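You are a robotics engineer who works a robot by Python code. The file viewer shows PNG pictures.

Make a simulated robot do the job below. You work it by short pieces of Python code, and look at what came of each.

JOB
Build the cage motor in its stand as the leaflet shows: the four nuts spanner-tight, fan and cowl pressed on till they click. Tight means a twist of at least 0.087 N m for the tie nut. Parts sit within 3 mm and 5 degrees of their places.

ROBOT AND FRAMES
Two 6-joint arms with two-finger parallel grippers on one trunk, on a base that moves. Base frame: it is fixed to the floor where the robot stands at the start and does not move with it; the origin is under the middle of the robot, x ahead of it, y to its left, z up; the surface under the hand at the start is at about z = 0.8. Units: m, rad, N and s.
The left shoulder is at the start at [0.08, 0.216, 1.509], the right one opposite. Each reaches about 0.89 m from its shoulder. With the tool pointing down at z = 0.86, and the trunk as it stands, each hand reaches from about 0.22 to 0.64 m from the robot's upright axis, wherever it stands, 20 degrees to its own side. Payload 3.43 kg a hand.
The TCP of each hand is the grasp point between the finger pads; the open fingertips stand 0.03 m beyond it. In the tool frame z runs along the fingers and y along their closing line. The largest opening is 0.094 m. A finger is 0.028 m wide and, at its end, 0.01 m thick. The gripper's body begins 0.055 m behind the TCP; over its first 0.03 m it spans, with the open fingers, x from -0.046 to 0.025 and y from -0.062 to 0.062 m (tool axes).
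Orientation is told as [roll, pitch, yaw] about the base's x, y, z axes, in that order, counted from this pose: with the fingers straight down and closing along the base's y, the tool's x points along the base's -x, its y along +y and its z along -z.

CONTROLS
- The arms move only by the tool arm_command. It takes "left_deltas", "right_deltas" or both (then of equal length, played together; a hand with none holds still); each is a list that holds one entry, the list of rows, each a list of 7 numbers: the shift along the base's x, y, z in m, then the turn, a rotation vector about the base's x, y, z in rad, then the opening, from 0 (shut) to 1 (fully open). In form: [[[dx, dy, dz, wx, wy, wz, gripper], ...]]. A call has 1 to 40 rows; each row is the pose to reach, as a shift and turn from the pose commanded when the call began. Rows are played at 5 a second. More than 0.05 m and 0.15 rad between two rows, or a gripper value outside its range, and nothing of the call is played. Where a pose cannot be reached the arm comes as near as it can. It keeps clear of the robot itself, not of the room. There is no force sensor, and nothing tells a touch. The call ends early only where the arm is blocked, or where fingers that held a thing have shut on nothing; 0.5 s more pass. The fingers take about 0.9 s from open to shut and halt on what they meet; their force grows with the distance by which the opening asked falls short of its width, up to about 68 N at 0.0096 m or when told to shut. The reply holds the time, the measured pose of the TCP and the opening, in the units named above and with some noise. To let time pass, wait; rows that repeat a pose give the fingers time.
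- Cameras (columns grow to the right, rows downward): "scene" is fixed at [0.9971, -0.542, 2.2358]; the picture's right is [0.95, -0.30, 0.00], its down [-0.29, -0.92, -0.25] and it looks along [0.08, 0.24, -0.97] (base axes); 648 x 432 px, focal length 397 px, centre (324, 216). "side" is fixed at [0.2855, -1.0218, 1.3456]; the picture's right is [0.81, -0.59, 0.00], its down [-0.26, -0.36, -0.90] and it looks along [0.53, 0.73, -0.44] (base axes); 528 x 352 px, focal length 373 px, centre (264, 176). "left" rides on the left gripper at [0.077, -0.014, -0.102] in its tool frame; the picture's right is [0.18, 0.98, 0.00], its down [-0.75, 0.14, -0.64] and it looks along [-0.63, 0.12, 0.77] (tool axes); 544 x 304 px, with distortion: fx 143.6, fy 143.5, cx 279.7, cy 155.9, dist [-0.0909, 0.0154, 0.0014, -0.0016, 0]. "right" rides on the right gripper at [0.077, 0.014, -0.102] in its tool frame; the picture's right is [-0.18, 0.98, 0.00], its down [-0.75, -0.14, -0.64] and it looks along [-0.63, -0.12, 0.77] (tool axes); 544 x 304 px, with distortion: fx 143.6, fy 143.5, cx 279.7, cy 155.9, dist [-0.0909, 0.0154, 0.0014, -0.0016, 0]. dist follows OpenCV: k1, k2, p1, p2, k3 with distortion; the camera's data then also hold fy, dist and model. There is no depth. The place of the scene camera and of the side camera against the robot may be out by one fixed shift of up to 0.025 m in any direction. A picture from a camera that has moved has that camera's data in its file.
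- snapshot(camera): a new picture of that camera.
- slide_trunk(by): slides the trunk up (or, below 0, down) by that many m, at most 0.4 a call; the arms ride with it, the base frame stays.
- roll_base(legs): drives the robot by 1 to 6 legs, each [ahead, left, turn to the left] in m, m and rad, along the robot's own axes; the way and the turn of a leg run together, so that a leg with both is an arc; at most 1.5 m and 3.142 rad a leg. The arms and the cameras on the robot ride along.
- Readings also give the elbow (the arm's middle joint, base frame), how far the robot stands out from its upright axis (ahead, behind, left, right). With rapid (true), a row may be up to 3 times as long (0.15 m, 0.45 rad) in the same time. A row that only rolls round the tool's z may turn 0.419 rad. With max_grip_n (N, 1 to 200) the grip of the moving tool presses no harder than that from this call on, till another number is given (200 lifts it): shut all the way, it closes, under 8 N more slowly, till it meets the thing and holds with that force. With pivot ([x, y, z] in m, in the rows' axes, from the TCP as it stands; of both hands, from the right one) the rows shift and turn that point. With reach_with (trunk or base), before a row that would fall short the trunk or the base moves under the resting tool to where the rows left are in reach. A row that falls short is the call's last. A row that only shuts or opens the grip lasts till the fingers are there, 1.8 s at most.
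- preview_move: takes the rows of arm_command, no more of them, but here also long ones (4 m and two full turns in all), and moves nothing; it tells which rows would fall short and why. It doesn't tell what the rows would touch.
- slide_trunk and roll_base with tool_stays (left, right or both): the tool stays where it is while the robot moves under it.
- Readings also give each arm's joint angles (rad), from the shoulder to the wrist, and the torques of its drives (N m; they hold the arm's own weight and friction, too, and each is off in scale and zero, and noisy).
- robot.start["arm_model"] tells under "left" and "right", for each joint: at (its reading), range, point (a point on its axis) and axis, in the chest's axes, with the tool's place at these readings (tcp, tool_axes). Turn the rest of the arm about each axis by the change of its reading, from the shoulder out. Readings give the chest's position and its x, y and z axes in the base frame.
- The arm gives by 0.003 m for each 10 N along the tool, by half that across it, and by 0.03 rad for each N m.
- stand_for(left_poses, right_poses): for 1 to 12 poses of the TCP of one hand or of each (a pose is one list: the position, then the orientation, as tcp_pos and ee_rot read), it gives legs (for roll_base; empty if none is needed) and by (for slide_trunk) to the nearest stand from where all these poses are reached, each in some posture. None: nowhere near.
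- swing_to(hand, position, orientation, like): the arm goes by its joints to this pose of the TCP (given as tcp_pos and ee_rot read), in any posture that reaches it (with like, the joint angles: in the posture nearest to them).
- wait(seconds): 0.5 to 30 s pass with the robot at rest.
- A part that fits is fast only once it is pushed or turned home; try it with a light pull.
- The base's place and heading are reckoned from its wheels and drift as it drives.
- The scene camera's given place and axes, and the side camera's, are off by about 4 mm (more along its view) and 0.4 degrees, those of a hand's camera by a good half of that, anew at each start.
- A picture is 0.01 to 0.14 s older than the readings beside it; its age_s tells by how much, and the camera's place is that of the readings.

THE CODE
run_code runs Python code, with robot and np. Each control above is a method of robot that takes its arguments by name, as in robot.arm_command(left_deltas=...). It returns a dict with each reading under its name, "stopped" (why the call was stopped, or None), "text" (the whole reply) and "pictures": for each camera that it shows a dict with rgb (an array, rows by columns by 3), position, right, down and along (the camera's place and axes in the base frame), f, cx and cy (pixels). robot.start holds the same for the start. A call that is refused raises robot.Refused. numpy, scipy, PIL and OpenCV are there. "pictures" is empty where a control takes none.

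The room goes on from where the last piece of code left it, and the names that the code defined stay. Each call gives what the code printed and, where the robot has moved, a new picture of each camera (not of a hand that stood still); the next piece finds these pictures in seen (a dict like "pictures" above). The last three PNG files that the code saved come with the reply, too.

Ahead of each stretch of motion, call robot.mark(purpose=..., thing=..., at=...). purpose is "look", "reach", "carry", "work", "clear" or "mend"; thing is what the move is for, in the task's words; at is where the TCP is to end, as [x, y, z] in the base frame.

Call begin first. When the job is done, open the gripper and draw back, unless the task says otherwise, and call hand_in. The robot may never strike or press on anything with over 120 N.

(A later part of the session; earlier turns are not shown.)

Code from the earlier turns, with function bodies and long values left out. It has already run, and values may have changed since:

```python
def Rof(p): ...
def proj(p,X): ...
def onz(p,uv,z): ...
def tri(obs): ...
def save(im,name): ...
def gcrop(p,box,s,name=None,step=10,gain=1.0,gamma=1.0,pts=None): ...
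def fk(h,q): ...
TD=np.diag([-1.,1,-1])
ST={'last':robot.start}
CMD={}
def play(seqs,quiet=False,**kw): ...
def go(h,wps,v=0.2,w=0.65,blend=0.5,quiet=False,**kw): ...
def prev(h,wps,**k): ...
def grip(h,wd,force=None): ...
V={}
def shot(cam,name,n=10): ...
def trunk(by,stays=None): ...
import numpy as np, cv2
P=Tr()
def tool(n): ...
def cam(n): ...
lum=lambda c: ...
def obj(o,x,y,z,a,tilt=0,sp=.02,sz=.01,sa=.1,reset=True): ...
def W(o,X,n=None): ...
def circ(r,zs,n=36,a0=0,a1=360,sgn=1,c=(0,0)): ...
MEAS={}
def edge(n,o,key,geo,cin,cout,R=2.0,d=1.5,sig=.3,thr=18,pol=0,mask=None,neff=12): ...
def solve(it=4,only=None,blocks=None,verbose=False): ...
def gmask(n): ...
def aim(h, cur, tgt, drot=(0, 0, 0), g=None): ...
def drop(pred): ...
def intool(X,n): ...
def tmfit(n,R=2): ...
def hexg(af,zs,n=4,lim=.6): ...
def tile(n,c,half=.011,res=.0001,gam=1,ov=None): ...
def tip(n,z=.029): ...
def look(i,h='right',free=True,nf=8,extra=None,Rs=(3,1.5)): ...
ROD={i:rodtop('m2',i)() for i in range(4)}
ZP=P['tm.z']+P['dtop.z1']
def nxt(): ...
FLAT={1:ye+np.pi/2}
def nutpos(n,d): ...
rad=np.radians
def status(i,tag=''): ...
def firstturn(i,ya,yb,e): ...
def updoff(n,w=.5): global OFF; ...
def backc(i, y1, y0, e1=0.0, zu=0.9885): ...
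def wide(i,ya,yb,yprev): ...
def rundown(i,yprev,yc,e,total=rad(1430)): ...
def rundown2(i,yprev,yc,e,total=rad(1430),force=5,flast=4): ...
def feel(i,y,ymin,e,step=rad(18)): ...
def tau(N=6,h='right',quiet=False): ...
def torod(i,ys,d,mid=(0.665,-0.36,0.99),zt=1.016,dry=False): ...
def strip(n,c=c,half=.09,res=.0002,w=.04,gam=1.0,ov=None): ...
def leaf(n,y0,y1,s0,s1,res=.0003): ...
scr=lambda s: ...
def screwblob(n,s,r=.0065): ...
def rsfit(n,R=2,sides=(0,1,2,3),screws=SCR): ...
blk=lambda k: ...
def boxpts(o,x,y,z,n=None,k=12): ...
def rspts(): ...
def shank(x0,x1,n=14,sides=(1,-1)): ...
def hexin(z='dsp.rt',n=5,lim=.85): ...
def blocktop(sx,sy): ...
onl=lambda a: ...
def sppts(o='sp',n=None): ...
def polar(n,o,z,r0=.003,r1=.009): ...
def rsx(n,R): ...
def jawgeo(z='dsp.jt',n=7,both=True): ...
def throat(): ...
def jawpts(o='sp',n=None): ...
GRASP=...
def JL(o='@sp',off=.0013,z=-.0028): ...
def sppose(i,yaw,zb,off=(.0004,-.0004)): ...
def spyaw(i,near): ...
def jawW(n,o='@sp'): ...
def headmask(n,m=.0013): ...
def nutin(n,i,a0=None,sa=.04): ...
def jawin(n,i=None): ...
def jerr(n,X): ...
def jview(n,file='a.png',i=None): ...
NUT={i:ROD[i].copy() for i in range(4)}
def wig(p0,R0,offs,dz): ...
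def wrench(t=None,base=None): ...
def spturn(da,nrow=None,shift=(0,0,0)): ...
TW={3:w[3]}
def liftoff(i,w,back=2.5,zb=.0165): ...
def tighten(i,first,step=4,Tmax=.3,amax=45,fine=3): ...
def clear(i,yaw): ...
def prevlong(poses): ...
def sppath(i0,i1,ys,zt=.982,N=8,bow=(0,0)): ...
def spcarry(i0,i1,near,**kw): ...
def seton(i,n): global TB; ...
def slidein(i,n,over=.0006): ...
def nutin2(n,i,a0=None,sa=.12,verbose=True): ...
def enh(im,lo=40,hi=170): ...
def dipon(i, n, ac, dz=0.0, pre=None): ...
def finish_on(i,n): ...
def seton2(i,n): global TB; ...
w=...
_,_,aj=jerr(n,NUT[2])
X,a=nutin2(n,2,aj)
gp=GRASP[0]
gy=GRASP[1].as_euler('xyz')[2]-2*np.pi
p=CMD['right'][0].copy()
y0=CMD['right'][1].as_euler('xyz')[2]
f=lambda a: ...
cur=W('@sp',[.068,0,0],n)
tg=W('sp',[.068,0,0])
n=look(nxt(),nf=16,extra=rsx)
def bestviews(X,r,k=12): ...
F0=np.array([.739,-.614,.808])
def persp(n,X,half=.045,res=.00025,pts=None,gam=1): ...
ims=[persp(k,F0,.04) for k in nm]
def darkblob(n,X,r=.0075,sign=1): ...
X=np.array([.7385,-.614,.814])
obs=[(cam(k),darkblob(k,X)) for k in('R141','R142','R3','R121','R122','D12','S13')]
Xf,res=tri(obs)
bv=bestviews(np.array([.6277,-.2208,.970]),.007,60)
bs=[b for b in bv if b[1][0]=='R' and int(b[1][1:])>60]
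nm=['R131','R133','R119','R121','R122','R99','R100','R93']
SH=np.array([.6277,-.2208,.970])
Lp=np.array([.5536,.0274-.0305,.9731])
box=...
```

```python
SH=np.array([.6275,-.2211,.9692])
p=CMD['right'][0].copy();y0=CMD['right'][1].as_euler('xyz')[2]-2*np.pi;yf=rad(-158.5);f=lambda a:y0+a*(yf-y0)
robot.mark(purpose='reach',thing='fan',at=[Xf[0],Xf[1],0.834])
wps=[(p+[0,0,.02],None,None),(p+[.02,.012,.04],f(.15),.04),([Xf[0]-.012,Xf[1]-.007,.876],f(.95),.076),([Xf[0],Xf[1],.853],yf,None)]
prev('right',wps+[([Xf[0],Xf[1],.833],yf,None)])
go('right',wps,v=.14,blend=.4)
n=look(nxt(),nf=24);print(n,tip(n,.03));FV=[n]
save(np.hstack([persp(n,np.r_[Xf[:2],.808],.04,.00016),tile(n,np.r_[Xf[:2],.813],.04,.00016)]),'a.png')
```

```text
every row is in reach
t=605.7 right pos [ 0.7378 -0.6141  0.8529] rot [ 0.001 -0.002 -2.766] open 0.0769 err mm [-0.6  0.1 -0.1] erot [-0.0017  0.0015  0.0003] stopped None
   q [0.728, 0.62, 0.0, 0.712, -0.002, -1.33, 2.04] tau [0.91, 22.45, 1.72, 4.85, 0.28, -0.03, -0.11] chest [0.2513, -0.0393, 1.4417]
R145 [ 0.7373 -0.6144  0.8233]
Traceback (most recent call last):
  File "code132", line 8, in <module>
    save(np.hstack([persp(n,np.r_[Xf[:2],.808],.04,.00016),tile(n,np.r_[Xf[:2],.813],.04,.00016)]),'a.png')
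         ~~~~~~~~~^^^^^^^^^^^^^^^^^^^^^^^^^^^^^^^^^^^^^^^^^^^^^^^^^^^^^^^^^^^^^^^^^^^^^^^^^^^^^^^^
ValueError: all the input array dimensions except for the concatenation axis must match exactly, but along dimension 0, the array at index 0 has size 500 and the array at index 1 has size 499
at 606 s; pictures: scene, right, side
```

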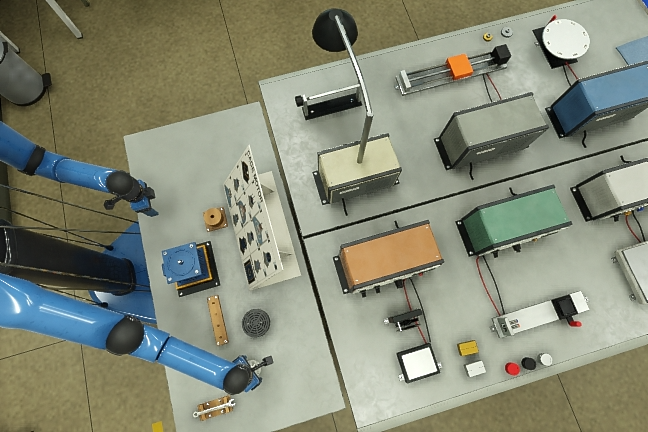

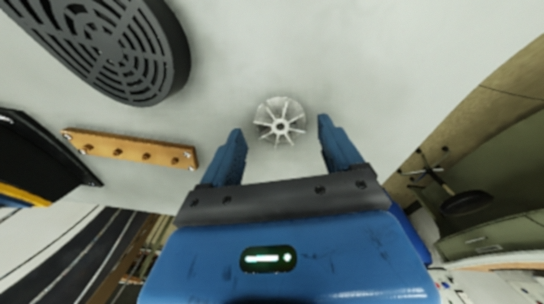

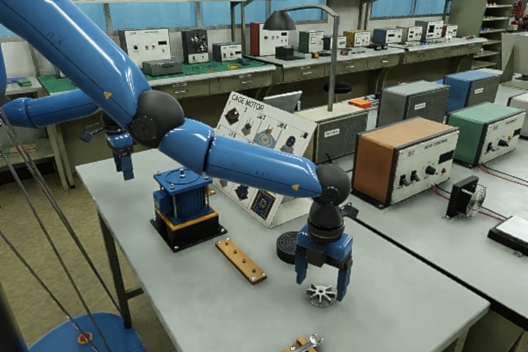

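```python
def hs(ims):
    h=min(i.shape[0] for i in ims);return np.hstack([i[:h] for i in ims])
def fanpts(c,a,M=np.eye(3),zt=.014):
    L=[circ(.030,[0,.002],48)()[0][0],circ(.030,[.002],48)()[0][0],circ(.004,[zt],16)()[0][0]]
    for k in range(8):
        d=np.array([np.cos(a+k*np.pi/4),np.sin(a+k*np.pi/4),0]);L.append(np.outer(np.linspace(.01,.03,9),d)+[0,0,zt]);L.append(d*.03+np.outer(np.linspace(.002,zt,5),[0,0,1]))
    return np.vstack(L)@M.T+c
Xn=onz(cam(n),darkblob(n,Xf),.814);print(Xn,intool(Xn,n))
def bladeang(n,X,z=.8135):
    a=np.radians(np.arange(0,360,1.));r=np.arange(.013,.027,.0005);A,R_=np.meshgrid(a,r);Y=np.stack([X[0]+R_*np.cos(A),X[1]+R_*np.sin(A),0*A+z],-1)
    c=cam(n);uv=proj(c,Y).astype(np.float32);L=lum(cv2.remap(c['rgb'].astype(np.float32),uv[...,0],uv[...,1],cv2.INTER_CUBIC)).mean(0)
    return [int(np.argmax(np.roll(L,15-45*k)[:30]))-15 for k in range(8)]
print(bladeang(n,Xn))
pts=[fanpts(np.r_[Xn[:2],.8],-.017)]
save(hs([persp(n,np.r_[Xn[:2],.808],.04,.00014,pts=pts),tile(n,np.r_[Xn[:2],.8135],.04,.00014)]),'a.png')
pts=[fanpts(np.r_[Xf[:2],.8],-.017)]
save(hs([persp(k,np.r_[Xf[:2],.808],.04,.0002,pts=pts) for k in('R144','L8','D12')]),'b.png')
```

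```text
[ 0.7395 -0.6144  0.814 ] [-0.0021  0.0007 -0.0393]
[-2, 0, 0, 1, 0, -4, -5, -4]
at 606 s; pictures: a.png, b.png
```

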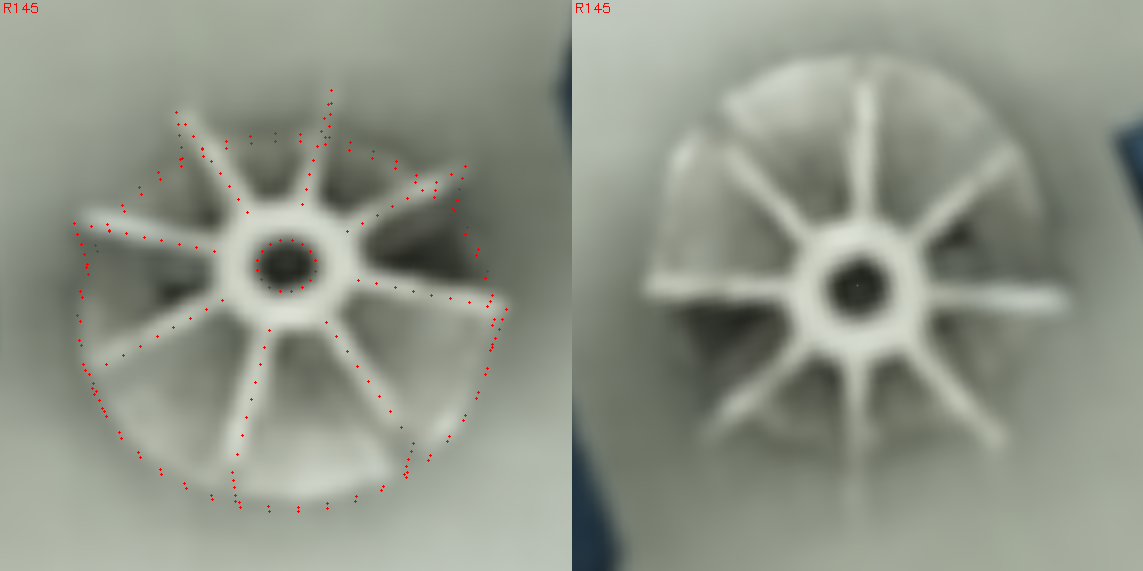

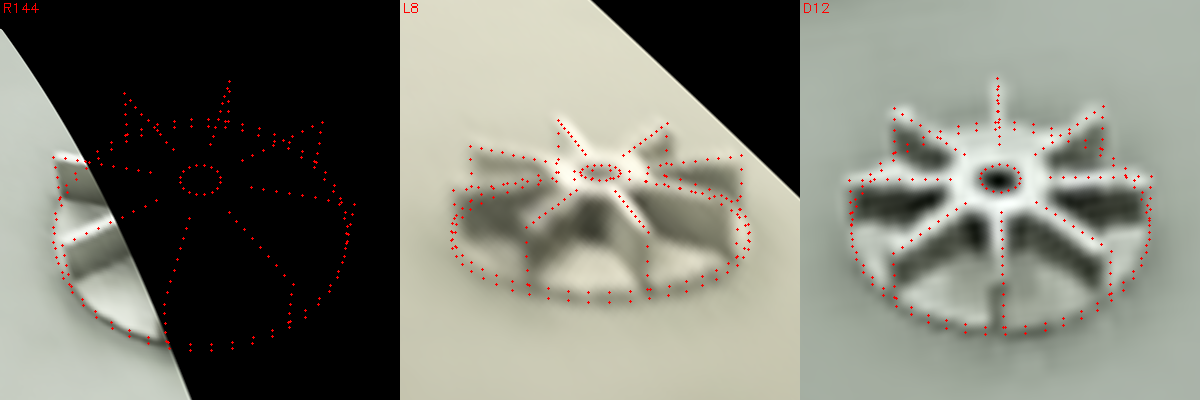

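```python
tg=np.array([.7393,-.6144,.8036]);cur=tip(n,.03)
go('right',[aim('right',cur,tg+[0,0,.011],drot=(0,0,-.012),g=.072),aim('right',cur,tg,drot=(0,0,-.012),g=.068)],v=.04,blend=.3)
n=look(nxt(),nf=16);Xn=onz(cam(n),darkblob(n,Xn),.814);dd=intool(Xn,n);print(n,tip(n,.03),Xn,dd)
if abs(dd[0])<.0012 and abs(dd[1])<.002 and .8027<tip(n,.03)[2]<.8055:
    grip('right',0,30)
    n=look(nxt(),nf=24);Xn=onz(cam(n),darkblob(n,Xn),.814);dF=intool(Xn,n);print(n,tip(n,.03),Xn,dF,bladeang(n,Xn));NF=n;uvF=darkblob(n,Xn)
    save(hs([persp(n,np.r_[Xn[:2],.808],.045,.00016,pts=[fanpts(np.r_[Xn[:2],.8],-.03)])]),'a.png')
```

```text
t=606.8 right pos [ 0.7402 -0.614   0.8341] rot [ 0.001 -0.001 -2.775] open 0.0685 err mm [-0.1  0.3  0.8] erot [-0.0013  0.0006  0.0033] stopped None
   q [0.724, 0.688, 0.0, 0.518, -0.002, -1.206, 2.054] tau [0.81, 23.07, 1.68, 4.4, 0.17, -0.02, -0.09] chest [0.2515, -0.0395, 1.4417]
R146 [ 0.7397 -0.6146  0.8037] [ 0.7398 -0.6143  0.814 ] [-0.0001 -0.0002 -0.0197]
t=608.2 right pos [ 0.7387 -0.6144  0.834 ] rot [ 0.    -0.001 -2.775] open 0.0541 err mm [-1.6 -0.1  0.7] erot [-0.0004  0.0009  0.0033] stopped None
   q [0.726, 0.695, 0.0, 0.504, -0.002, -1.201, 2.054] tau [0.57, 23.94, 2.01, 4.18, 0.17, 0.07, -0.07] chest [0.2514, -0.0394, 1.4417]
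R147 [ 0.7392 -0.6145  0.803 ] [ 0.7393 -0.6146  0.814 ] [ 0.      0.0001 -0.019 ] [-2, -1, -4, 1, 0, -6, -5, 0]
at 608 s; pictures: scene, right, side, a.png
```

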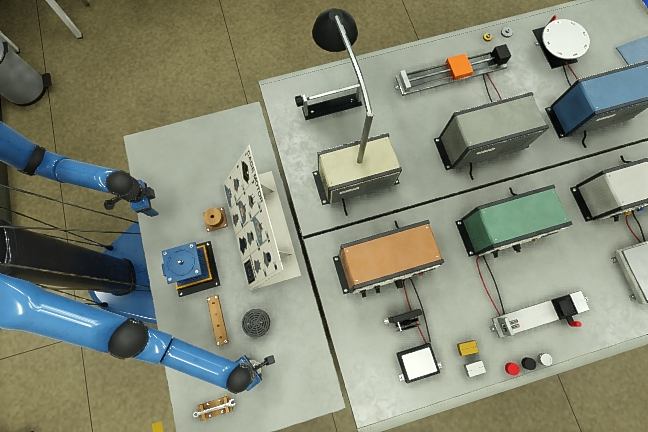

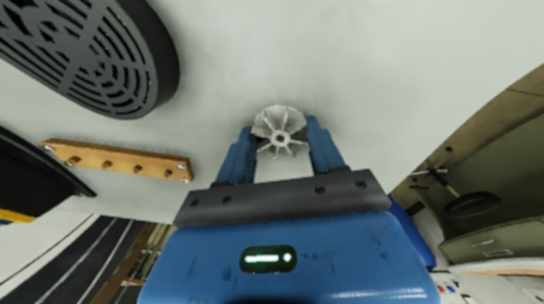

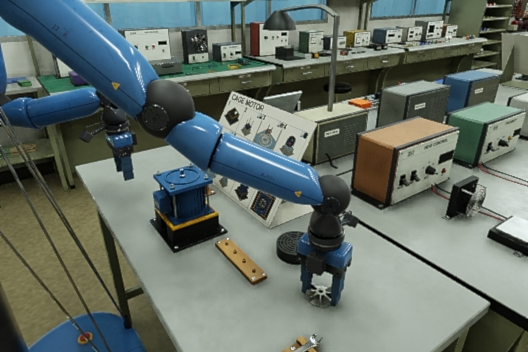

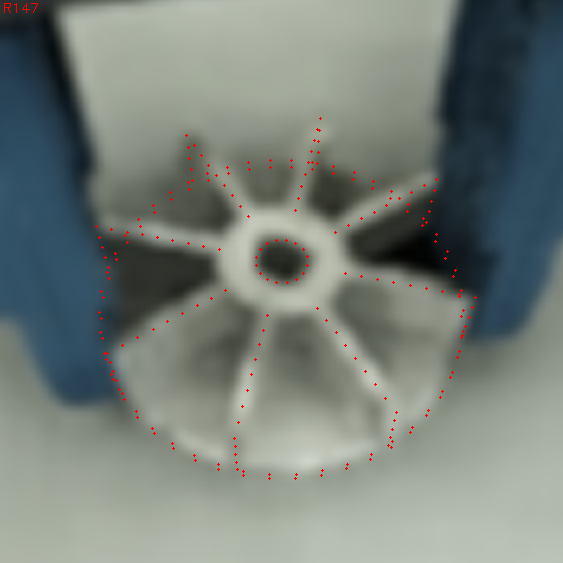

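```python
robot.mark(purpose='carry',thing='fan',at=[SH[0],SH[1],0.988])
trunk(0.065)
yf=CMD['right'][1].as_euler('xyz')[2]+.012
wps=[([0.715,-0.53,0.975],None,None),([0.665,-0.35,1.02],yf,None),([SH[0]+.001,SH[1]-.004,1.022],None,None),([SH[0]-.0004,SH[1]+.0003,1.0065],None,None)]
prev('right',wps);go('right',wps,v=.18,blend=.4)
n=look(nxt(),extra=tmfit,nf=20);TF=np.array(ST['last']['right_joint torques'])
def fanW(n,dz=-.014):
    t,M=tool(n);return t+(M@TD)@(dF+[0,0,dz])
def fanchk(n):
    uv=darkblob(n,fanW(n,0));t,M=tool(n);print(n,'hole px shift',np.round(uv-uvF,2),'bottom-shaft top mm',np.round((fanW(n)-SH)*1e3,2),'tilt',np.round(M[:2,2],4))
fanchk(n)
def fanview(n):
    t,M=tool(n);return persp(n,fanW(n,-.006),.05,.00018,pts=[fanpts(fanW(n),-.017),np.vstack([ROD[i]+circ(.003,[0],10)()[0][0] for i in range(4)])])
save(hs([fanview(NF),fanview(n)]),'a.png')
```

```text
t=609.6 left pos [0.5519 0.0294 0.9736] rot [-0.004 -0.002 -0.002] open 0.061 err mm [-0.1 -0.6 -1.4] erot [-0.004 -0.002 -0.002] stopped None
   q [-0.586, -0.25, 0.0, 2.035, 0.002, -1.78, 0.583] tau [-0.02, 4.25, 0.73, 6.4, -0.1, -0.04, 0.21] chest [0.252, -0.0403, 1.5081]
t=609.6 right pos [ 0.7379 -0.6137  0.8985] rot [ 0.    -0.002 -2.775] open 0.0538 err mm [-2.4  0.6  0.2] erot [-0.0007  0.0019  0.0033] stopped None
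   q [0.726, 0.695, 0.0, 0.503, -0.002, -1.199, 2.053] tau [0.82, 23.13, 1.97, 4.52, 0.18, -0.08, -0.08] chest [0.252, -0.0403, 1.5081]
[-0.84, 0.0]
every row is in reach
t=613.0 right pos [ 0.6245 -0.2213  1.0072] rot [-0.002  0.004 -2.767] open 0.0538 err mm [-2.6 -0.5  0.7] erot [ 0.0033 -0.003  -0.0006] stopped None
   q [-0.115, -0.152, 0.0, 2.053, 0.002, -1.899, 2.885] tau [0.43, 7.64, 2.03, 5.38, 0.19, 0.12, -0.05] chest [0.252, -0.0402, 1.5081]
R148 hole px shift [-0.14 -0.11] bottom-shaft top mm [-2.01  0.6   5.15] tilt [0.0009 0.0027]
at 613 s; pictures: scene, right, left, side, a.png
```

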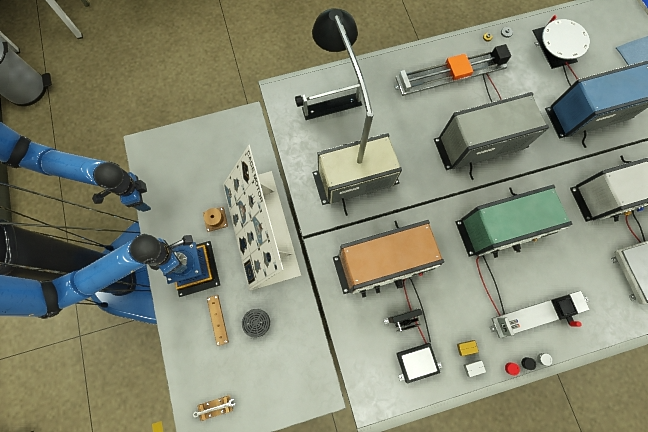

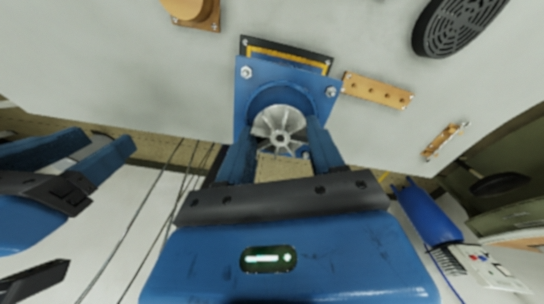

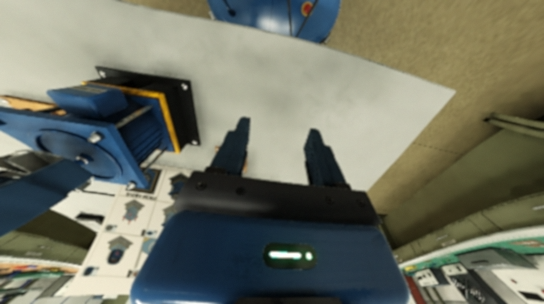

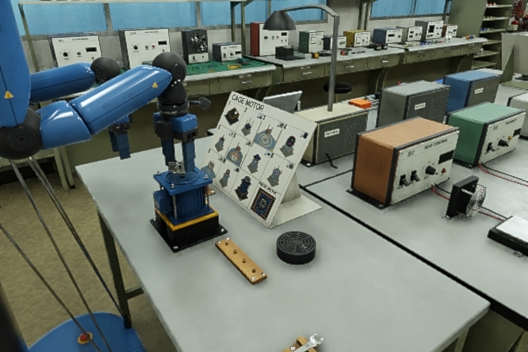

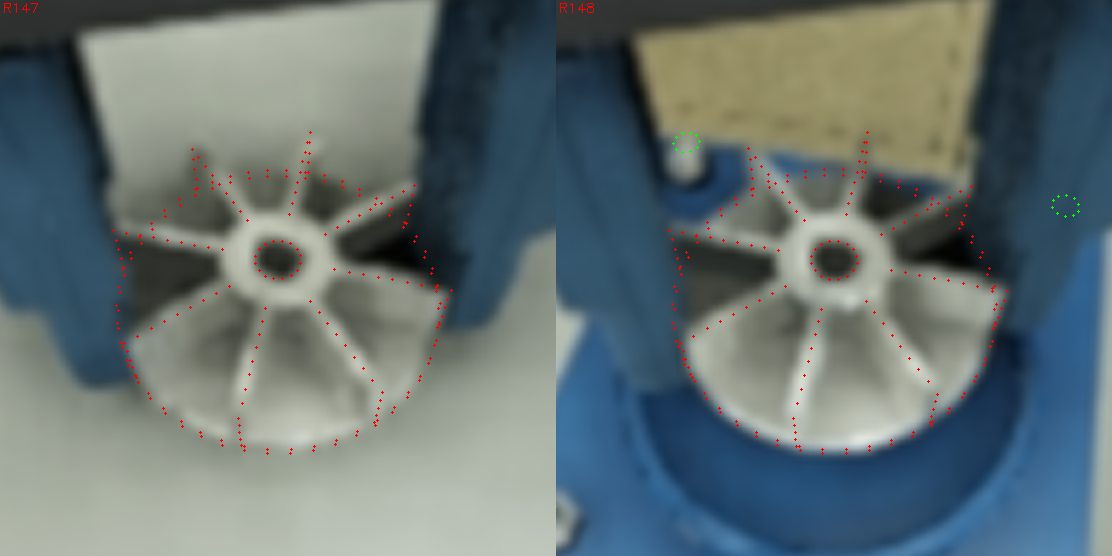

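```python
def motoroff(n,ids=(0,3)):
    D=[]
    for i in ids:
        o='qq';obj(o,ROD[i][0],ROD[i][1],ZP+.0052,FLAT[i],sp=.001,sz=.00001,sa=.1)
        for R in (1.8,1.3,1.1):
            edge(n,o,'hex',hexg(.010,[0],n=6,lim=.75),'white','any',pol=-1,R=R,d=1.2,neff=20)
            solve(2,only=lambda a:a.startswith(o+'.'),blocks=lambda k:k[0]==n)
        k=len(MEAS.get((n,o,'hex'),[[]])[0]);d=(W(o,[0,0,0])-ROD[i])[:2];D.append(d);print('  nut',i,np.round(d*1e3,2),'flat',round(np.degrees(P['qq.a'])%60,1),'was',round(np.degrees(FLAT[i])%60,1),k);drop(lambda k:k[1]==o)
    return np.mean(D,0)
motoroff(n)
cur=fanW(n)
go('right',[aim('right',cur,SH+[0,0,.0012])],v=.012,blend=.2,quiet=True)
n=look(nxt(),extra=tmfit,nf=16);fanchk(n);motoroff(n);TF=np.array(ST['last']['right_joint torques']);print(TF)
cur=fanW(n)
if np.linalg.norm((cur-SH)[:2])<.0009:
    robot.mark(purpose='work',thing='fan',at=[SH[0],SH[1],0.988])
    go('right',[aim('right',cur,SH+[0,0,.0003]),aim('right',cur,SH+[0,0,-.005])],v=.008,blend=.2)
    n=look(nxt(),extra=tmfit,nf=16,free=False);fanchk(n)
save(fanview(n),'a.png')
```

```text
nut 0 [ 0.54 -0.19] flat 34.2 was 32.4 36
  nut 3 [ 0.22 -0.47] flat 29.2 was 26.1 36
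R149 hole px shift [-0.14 -0.05] bottom-shaft top mm [0.61 0.01 1.22] tilt [0.003  0.0027]
  nut 0 [ 0.29 -0.2 ] flat 35.4 was 32.4 35
  nut 3 [ 0.06 -0.46] flat 28.9 was 26.1 36
[ 0.52  7.32  1.83  4.62  0.12  0.07 -0.01]
t=615.3 right pos [ 0.6273 -0.222   0.9972] rot [ 0.     0.006 -2.765] open 0.0538 err mm [-1.2 -0.6  0.9] erot [ 0.0022 -0.0056  0.0013] stopped None
   q [-0.11, -0.154, 0.0, 2.023, 0.002, -1.864, 2.88] tau [1.08, 6.47, 1.68, 4.55, -0.04, -0.18, -0.05] chest [0.252, -0.0399, 1.5081]
R150 hole px shift [-0.42 -0.34] bottom-shaft top mm [-0.32  0.   -5.19] tilt [0.004  0.0029]
at 615 s; pictures: scene, right, side, a.png
```

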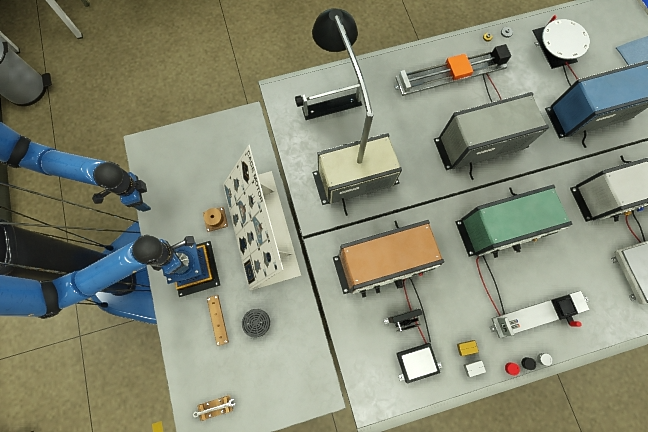

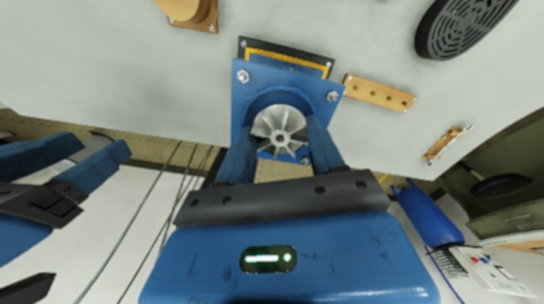

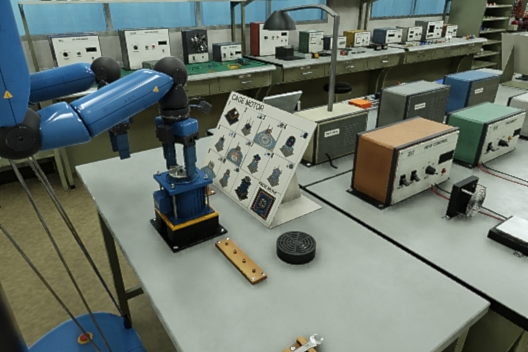

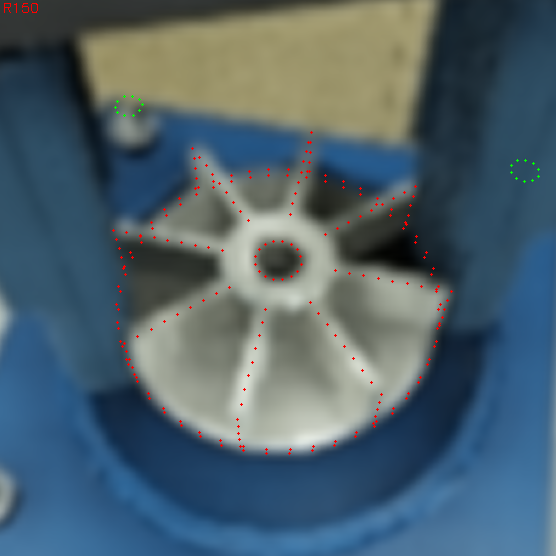

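```python
def force(base,t=None):
    r=ST['last'];q=np.array(r['right_joint angles'],float);t=np.array(r['right_joint torques']) if t is None else t
    p,M=fk('right',q)[:2];X=p+M[:,2]*.03;J=[]
    for j in range(7):
        dq=np.zeros(7);dq[j]=1e-5;p2,M2=fk('right',q+dq)[:2];J.append((p2+M2[:,2]*.03-X)/1e-5)
    s=np.array([.6,1.2,50,.5,.15,.15,.1]);return np.linalg.lstsq(-np.array(J)/s[:,None],(t-base)/s,rcond=None)[0]
zoff=fanW(n)[2]-CMD['right'][0][2]
def pressto(z,v=.01,F=(0,0)):
    global n
    p=CMD['right'][0];r=go('right',[([p[0]+F[0]/7000,p[1]+F[1]/7000,z-zoff],None,None)],v=v,blend=.2,quiet=True)
    n=look(nxt(),extra=tmfit,nf=12,free=False);F=force(TF)
    print(f"t={r['t']} aim {z:.4f} is {HW(n)[2]:.4f} xy {np.round((HW(n)-SH)[:2]*1e3,1)} F {np.round(F,1)} open {r['right_opening']} {r['stopped']}");return F
HW=fanW;ims=[]
F=pressto(.958);ims.append(fanview(n))
F=pressto(.954,F=F);ims.append(fanview(n));fanchk(n)
save(hs(ims),'a.png')
```

```text
t=616.6 aim 0.9580 is 0.9586 xy [ 0.2 -0.1] F [0.9 0.8 0.1] open 0.0538 None
t=617.5 aim 0.9540 is 0.9575 xy [0. 0.] F [1.2 1.2 4.8] open 0.0538 None
R152 hole px shift [-0.5  0.6] bottom-shaft top mm [  0.05   0.03 -11.68] tilt [0.0061 0.0028]
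at 617 s; pictures: scene, right, side, a.png
```

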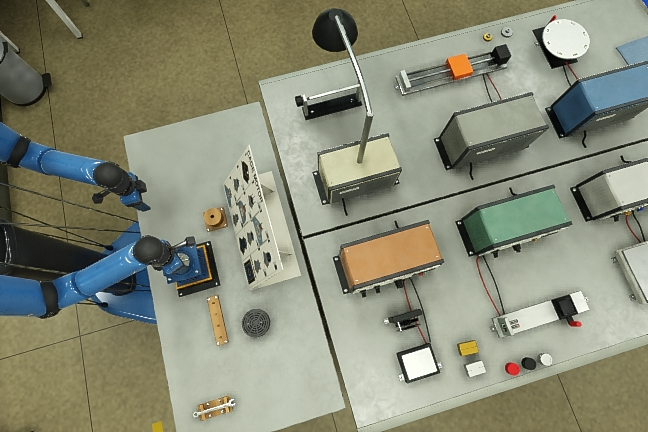

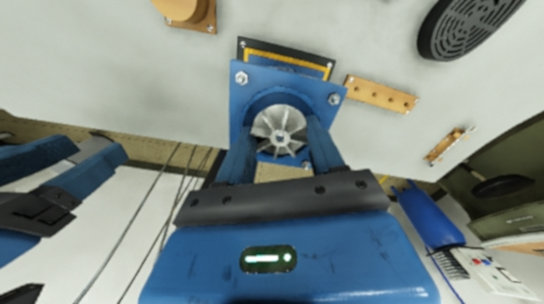

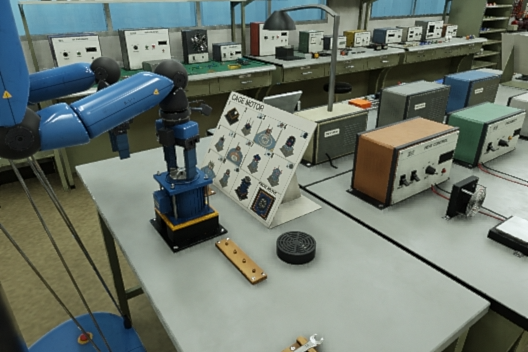

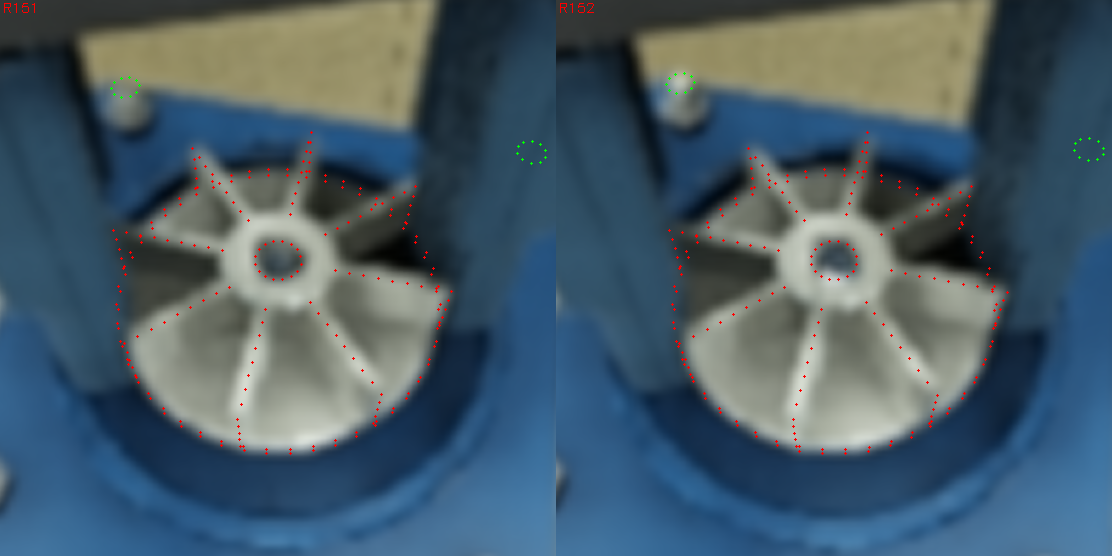

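```python
ims=[]
for z in(.950,.946,.942):
    F=pressto(z,F=F);ims.append(fanview(n))
    if fanW(n)[2]<.9553 or F[2]>35: break
fanchk(n);save(hs(ims[-2:]),'a.png')
```

```text
t=618.3 aim 0.9500 is 0.9575 xy [0.4 0. ] F [-0.3  0.5 15.6] open 0.0538 None
t=619.4 aim 0.9460 is 0.9575 xy [0.7 0.4] F [-0.9 -0.6 24.5] open 0.0538 None
t=620.5 aim 0.9420 is 0.9575 xy [0.7 0.5] F [-0.8 -1.9 32.5] open 0.0538 None
R155 hole px shift [-0.3   0.71] bottom-shaft top mm [  0.73   0.52 -11.69] tilt [ 0.0045 -0.0003]
at 621 s; pictures: scene, side, a.png
```

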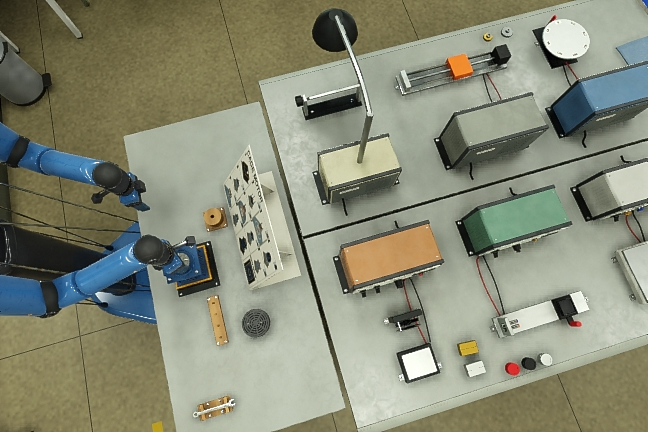

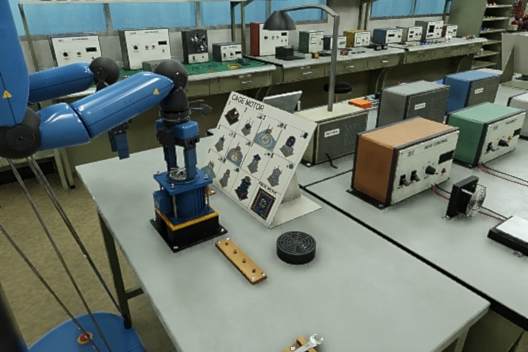

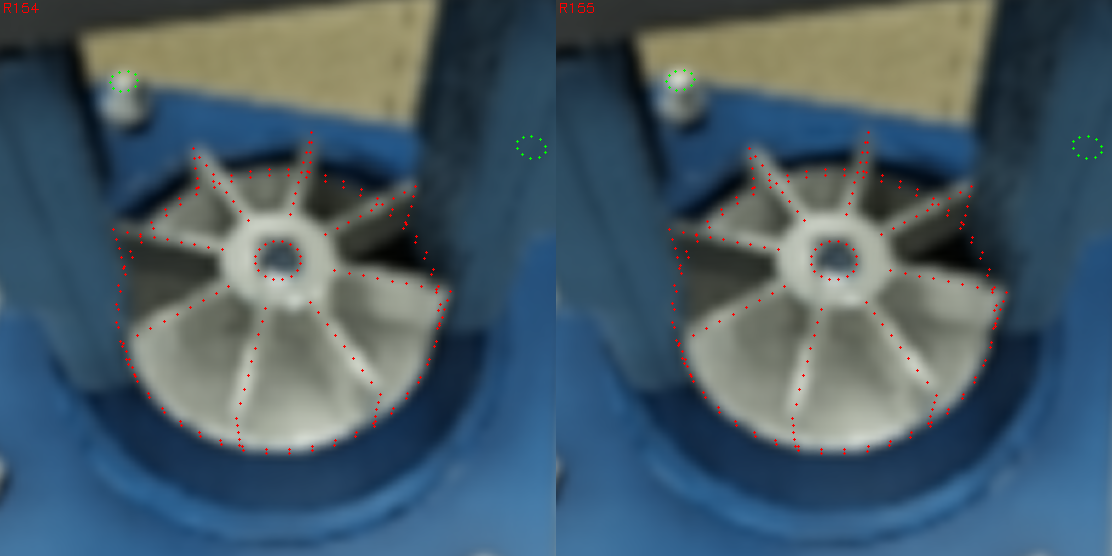

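```python
def axprof(n,r0=.0047,r1=.0056,zs=np.arange(.947,.975,.0001)):
    c=cam(n);d=(c['position']-SH);a0=np.arctan2(d[1],d[0]);out=[]
    a=a0+np.linspace(-.35,.35,9);r=(r0+r1)/2
    Y=np.stack([SH[0]+r*np.cos(a)+0*zs[:,None],SH[1]+r*np.sin(a)+0*zs[:,None],zs[:,None]+0*a],-1);uv=proj(c,Y).astype(np.float32)
    im=cv2.remap(c['rgb'].astype(np.float32),uv[...,0],uv[...,1],cv2.INTER_CUBIC).mean(1);L=im[:,0];m=zs<.962;k=np.argmax(L*m);w=np.clip(L-.6*L[k],0,None)*m
    print(n,'elev',round(np.degrees(np.arctan2(d[2],np.hypot(*d[:2])))),'shoulder z',round((w*zs).sum()/w.sum(),4))
for k in('R119','R121','R122','R99','R93','R71','R107','R61','R88','R75'): axprof(k)
nl=look(nxt(),h='left',extra=tmfit,nf=24)
lv=[b for b in bestviews(SH,.007,200) if b[1][0]=='L' and int(b[1][1:])>42];print(lv)
for b in lv[:3]:
    if b[1]!=nl: axprof(b[1])
shot('side','D14',30)
pts=[fanpts(fanW(n),-.017),np.vstack([np.r_[SH[:2],.9545]+circ(.006,[0],16)()[0][0],np.r_[SH[:2],.954]+circ(.044,[0],60)()[0][0]])]
save(hs([persp(k,SH-[0,0,.008],.05,.00018,pts=pts,gam=.7) for k in(nl,'D14')]),'a.png')
save(hs([persp(k,SH-[0,0,.002],.014,.00008,pts=[fanW(k,0)+circ(.004,[0],16)()[0][0],SH+circ(.0035,[0],16)()[0][0]],gam=1) for k in('R150','R151',n)]),'b.png')
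```

```text
R119 elev 55 shoulder z 0.955
R121 elev 53 shoulder z 0.9551
R122 elev 57 shoulder z 0.9552
R99 elev 56 shoulder z 0.9563
R93 elev 47 shoulder z 0.9559
R71 elev 48 shoulder z 0.9557
R107 elev 46 shoulder z 0.9573
R61 elev 46 shoulder z 0.9566
R88 elev 61 shoulder z 0.9551
R75 elev 56 shoulder z 0.9564
[(66, 'L53', 21, 123), (66, 'L62', 21, 123), (66, 'L65', 21, 123), (65, 'L43', 21, 123), (65, 'L45', 21, 124), (65, 'L48', 21, 124), (65, 'L50', 21, 123), (63, 'L156', 21, 124)]
L53 elev 21 shoulder z 0.9547
L62 elev 21 shoulder z 0.9553
L65 elev 21 shoulder z 0.9557
at 621 s; pictures: a.png, b.png
```

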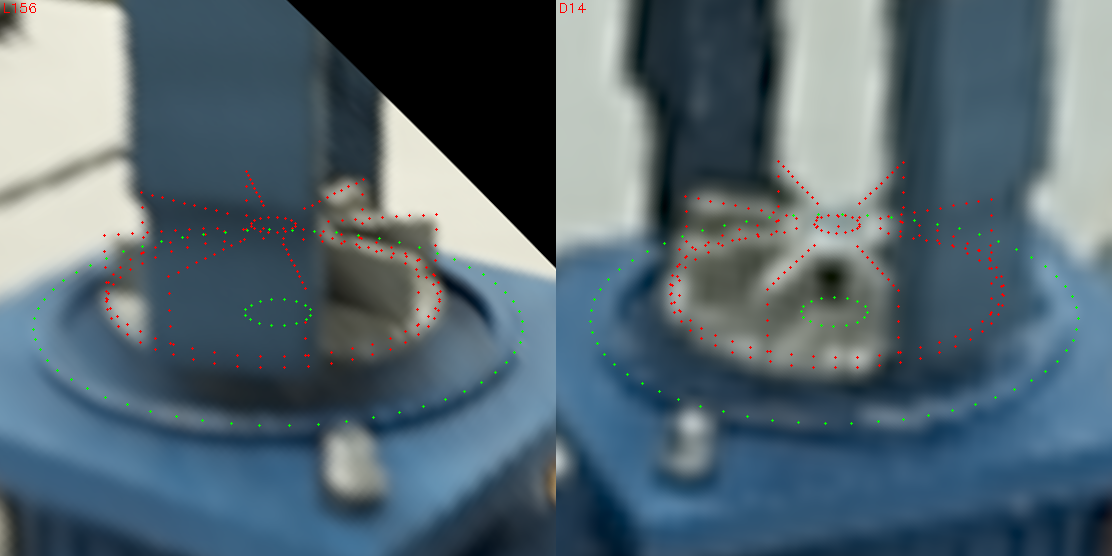

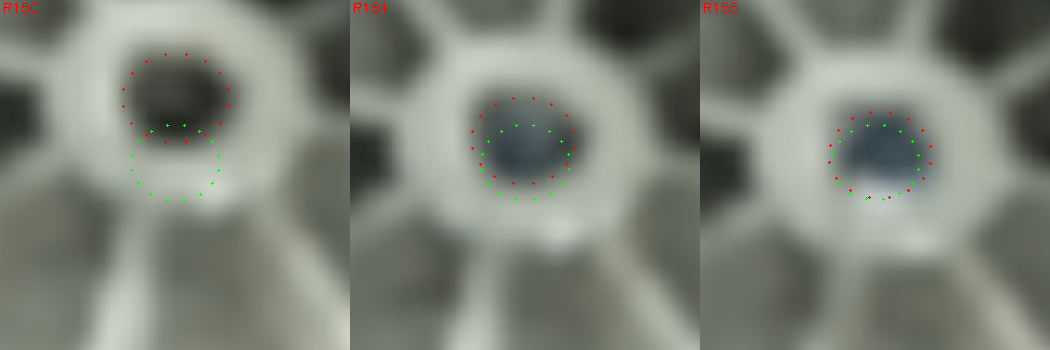

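```python
F=pressto(.9612,v=.02,F=(0,0));fanchk(n)
save(hs([fanview('R155'),fanview(n)]),'a.png')
save(hs([persp(k,SH-[0,0,.002],.014,.00008) for k in('R155',n)]),'b.png')
```

```text
t=622.8 aim 0.9612 is 0.9604 xy [0.4 0. ] F [-0.3  0.2 -0.4] open 0.0538 None
R157 hole px shift [-0.34 -0.33] bottom-shaft top mm [ 0.4   0.04 -8.76] tilt [-0.0029  0.0017]
at 623 s; pictures: scene, right, side, a.png, b.png
```

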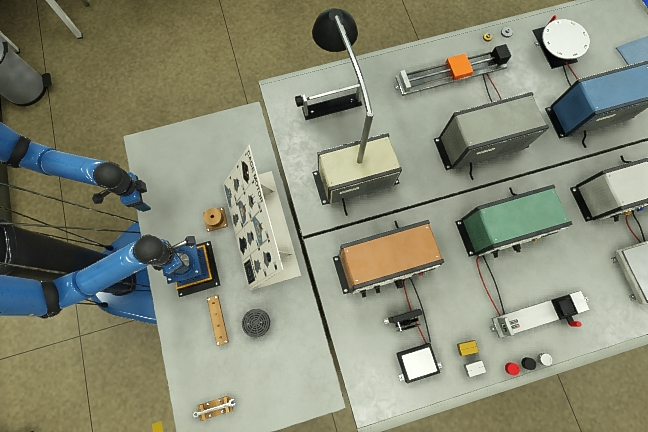

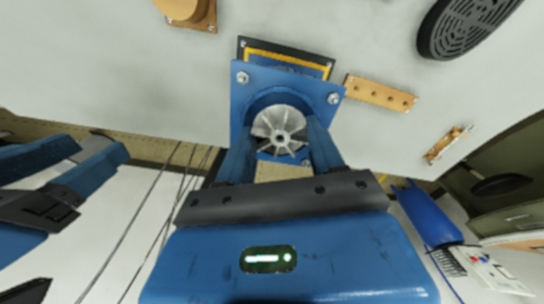

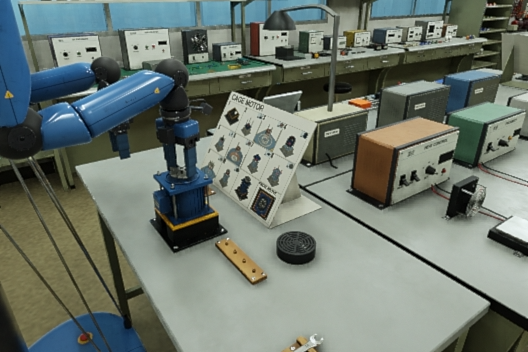

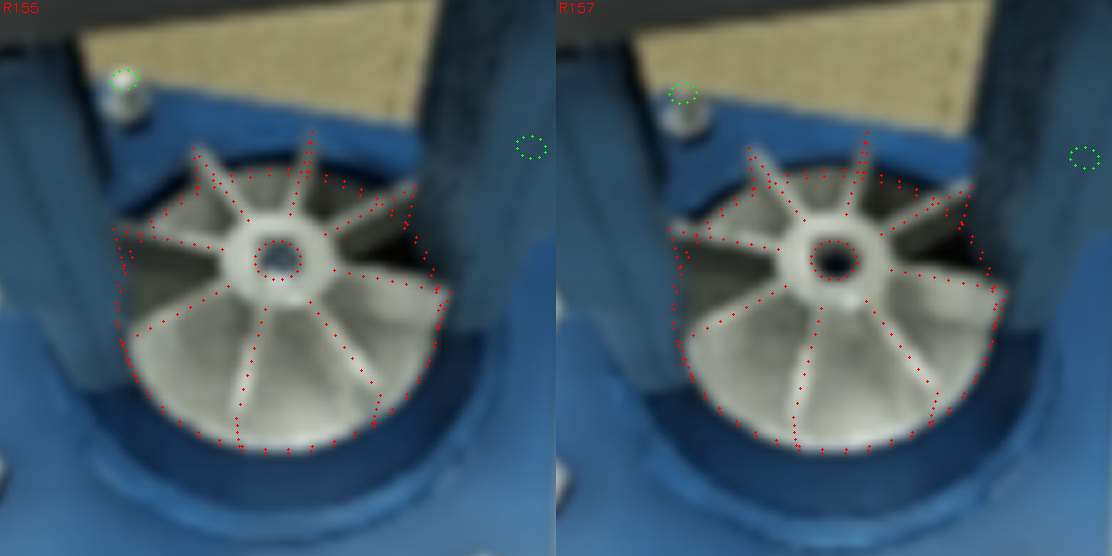

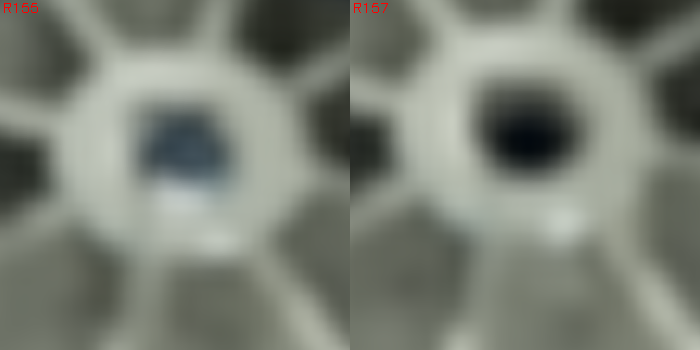

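```python
robot.mark(purpose='mend',thing='fan',at=[SH[0],SH[1],1.008])
F=pressto(.9755,v=.025);fanchk(n);TF=np.array(ST['last']['right_joint torques'])
robot.mark(purpose='work',thing='fan',at=[SH[0],SH[1],0.988])
cur=fanW(n);tg=SH+[.0002,0,0]
go('right',[aim('right',cur,tg+[0,0,.0015]),aim('right',cur,tg+[0,0,-.005])],v=.012,blend=.2,quiet=True)
n=look(nxt(),extra=tmfit,nf=12,free=False);fanchk(n);zoff=fanW(n)[2]-CMD['right'][0][2];F=force(TF);print(F,zoff)
ims=[]
if fanW(n)[2]<.9655:
    TF=np.array(ST['last']['right_joint torques'])
    for z in(.957,.952,.946):
        F=pressto(z,F=F);ims.append(persp(n,SH-[0,0,.002],.014,.00008))
    save(hs(ims),'a.png')
```

```text
t=624.2 aim 0.9755 is 0.9750 xy [-0.   0.3] F [ 0.3  0.1 -0.6] open 0.0538 None
R158 hole px shift [-0.04  0.04] bottom-shaft top mm [-0.04  0.3   5.81] tilt [-0.003   0.0014]
R159 hole px shift [-0.35 -0.15] bottom-shaft top mm [ 0.65  0.1  -4.61] tilt [-0.0032  0.0024]
[-0.1323  0.1377 -1.7911] -0.03241442918731696
t=627.6 aim 0.9570 is 0.9586 xy [ 0.6 -0.2] F [-0.8  0.3  4.3] open 0.0538 None
t=628.6 aim 0.9520 is 0.9573 xy [0.3 0.4] F [-1.1 -0.3 12.9] open 0.0538 None
t=629.8 aim 0.9460 is 0.9573 xy [0.3 0.4] F [-2.4 -1.  25.5] open 0.0538 None
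at 630 s; pictures: scene, right, side, a.png
```

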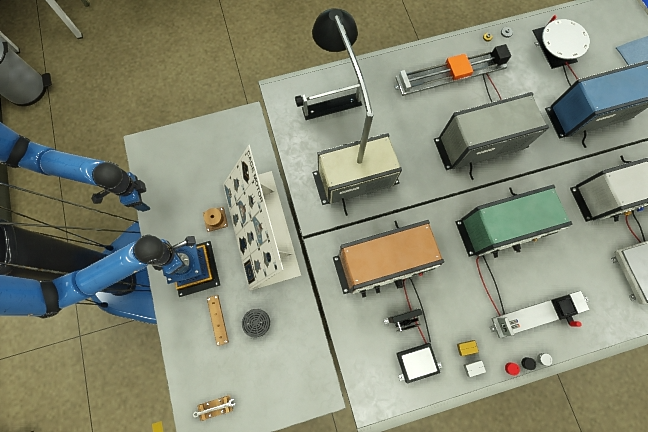

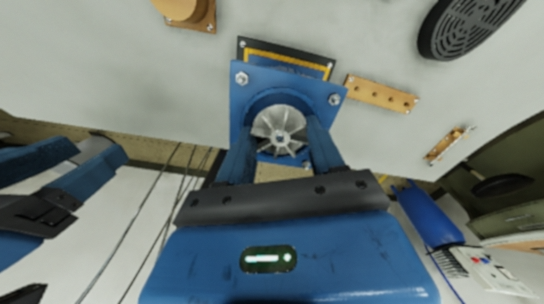

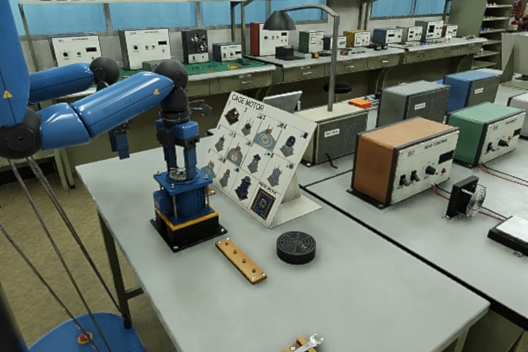

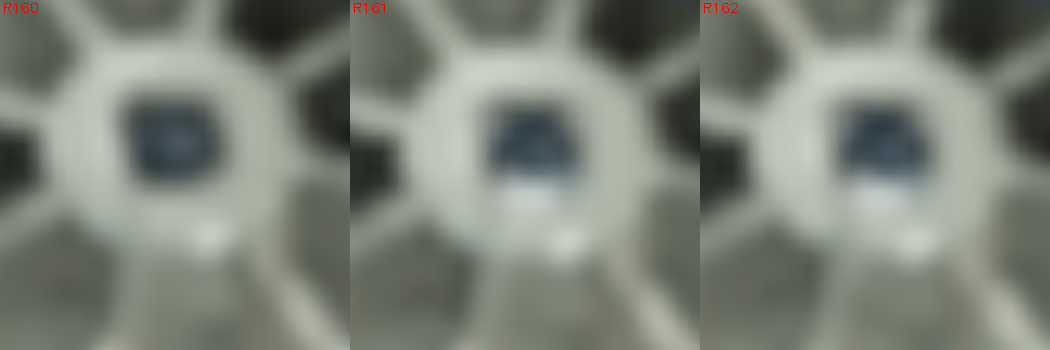

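```python
p=CMD['right'][0].copy();R=CMD['right'][1]
play({'right':[(np.r_[p[:2],z-zoff],R,0.) for z in(.948,.9515,.9548,.9568,.9579,.9586,.9591)]},quiet=True)
n=look(nxt(),extra=tmfit,nf=16,free=False);fanchk(n);print(fanW(n),force(TF),ST['last']['right_joint torques'],TF)
save(hs([persp(k,SH-[0,0,.002],.014,.00008) for k in('R160','R162',n)]),'b.png')
```

```text
R163 hole px shift [-0.26  0.9 ] bottom-shaft top mm [  0.34  -0.01 -11.81] tilt [-0.0005  0.0049]
[ 0.6278 -0.2211  0.9574] [ 1.2317  2.5066 -3.3926] [1.99, 9.31, 2.02, 5.92, -0.4, -0.36, -0.11] [ 0.7   8.79  1.82  5.18  0.08  0.   -0.07]
at 631 s; pictures: scene, side, b.png
```

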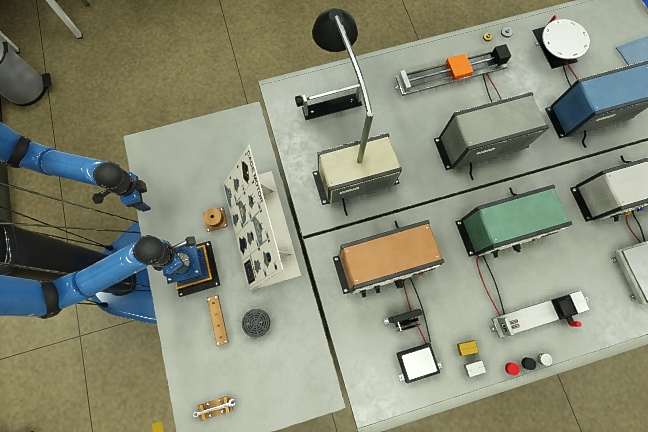

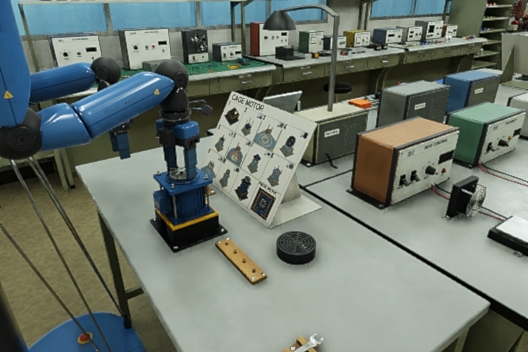

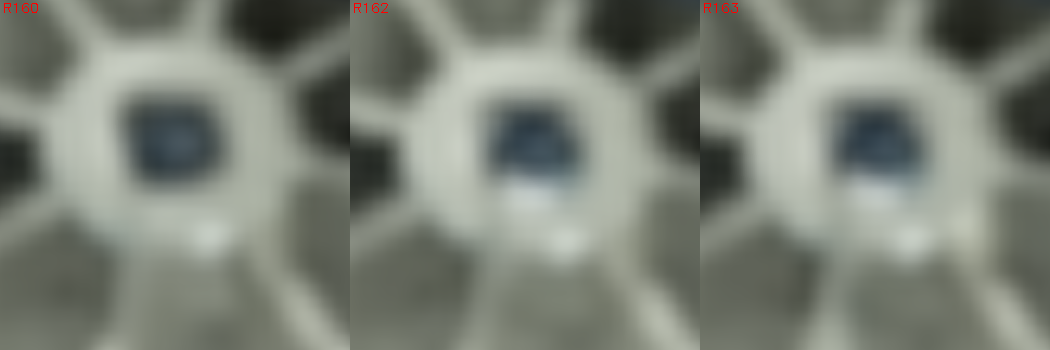

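```python
F=force(TF);F=pressto(.9597,v=.003,F=F*1.3);fanchk(n)
print(force(TF,tau(2)))
save(hs([persp(k,SH-[0,0,.002],.014,.00008) for k in('R160','R163',n)]),'b.png')
```

```text
t=632.0 aim 0.9597 is 0.9574 xy [0.2 0.2] F [ 2.2  0.4 -8.1] open 0.0538 None
R164 hole px shift [-0.28  0.87] bottom-shaft top mm [  0.17   0.25 -11.77] tilt [0.0001 0.0025]
tau [ 0.77  10.275  1.855  6.86   0.1   -0.355 -0.09 ] sd [0.12  0.135 0.105 0.13  0.02  0.065 0.   ] open 0.0538 t 633.0
[ 1.4722  0.1241 -6.3828]
at 633 s; pictures: scene, side, b.png
```

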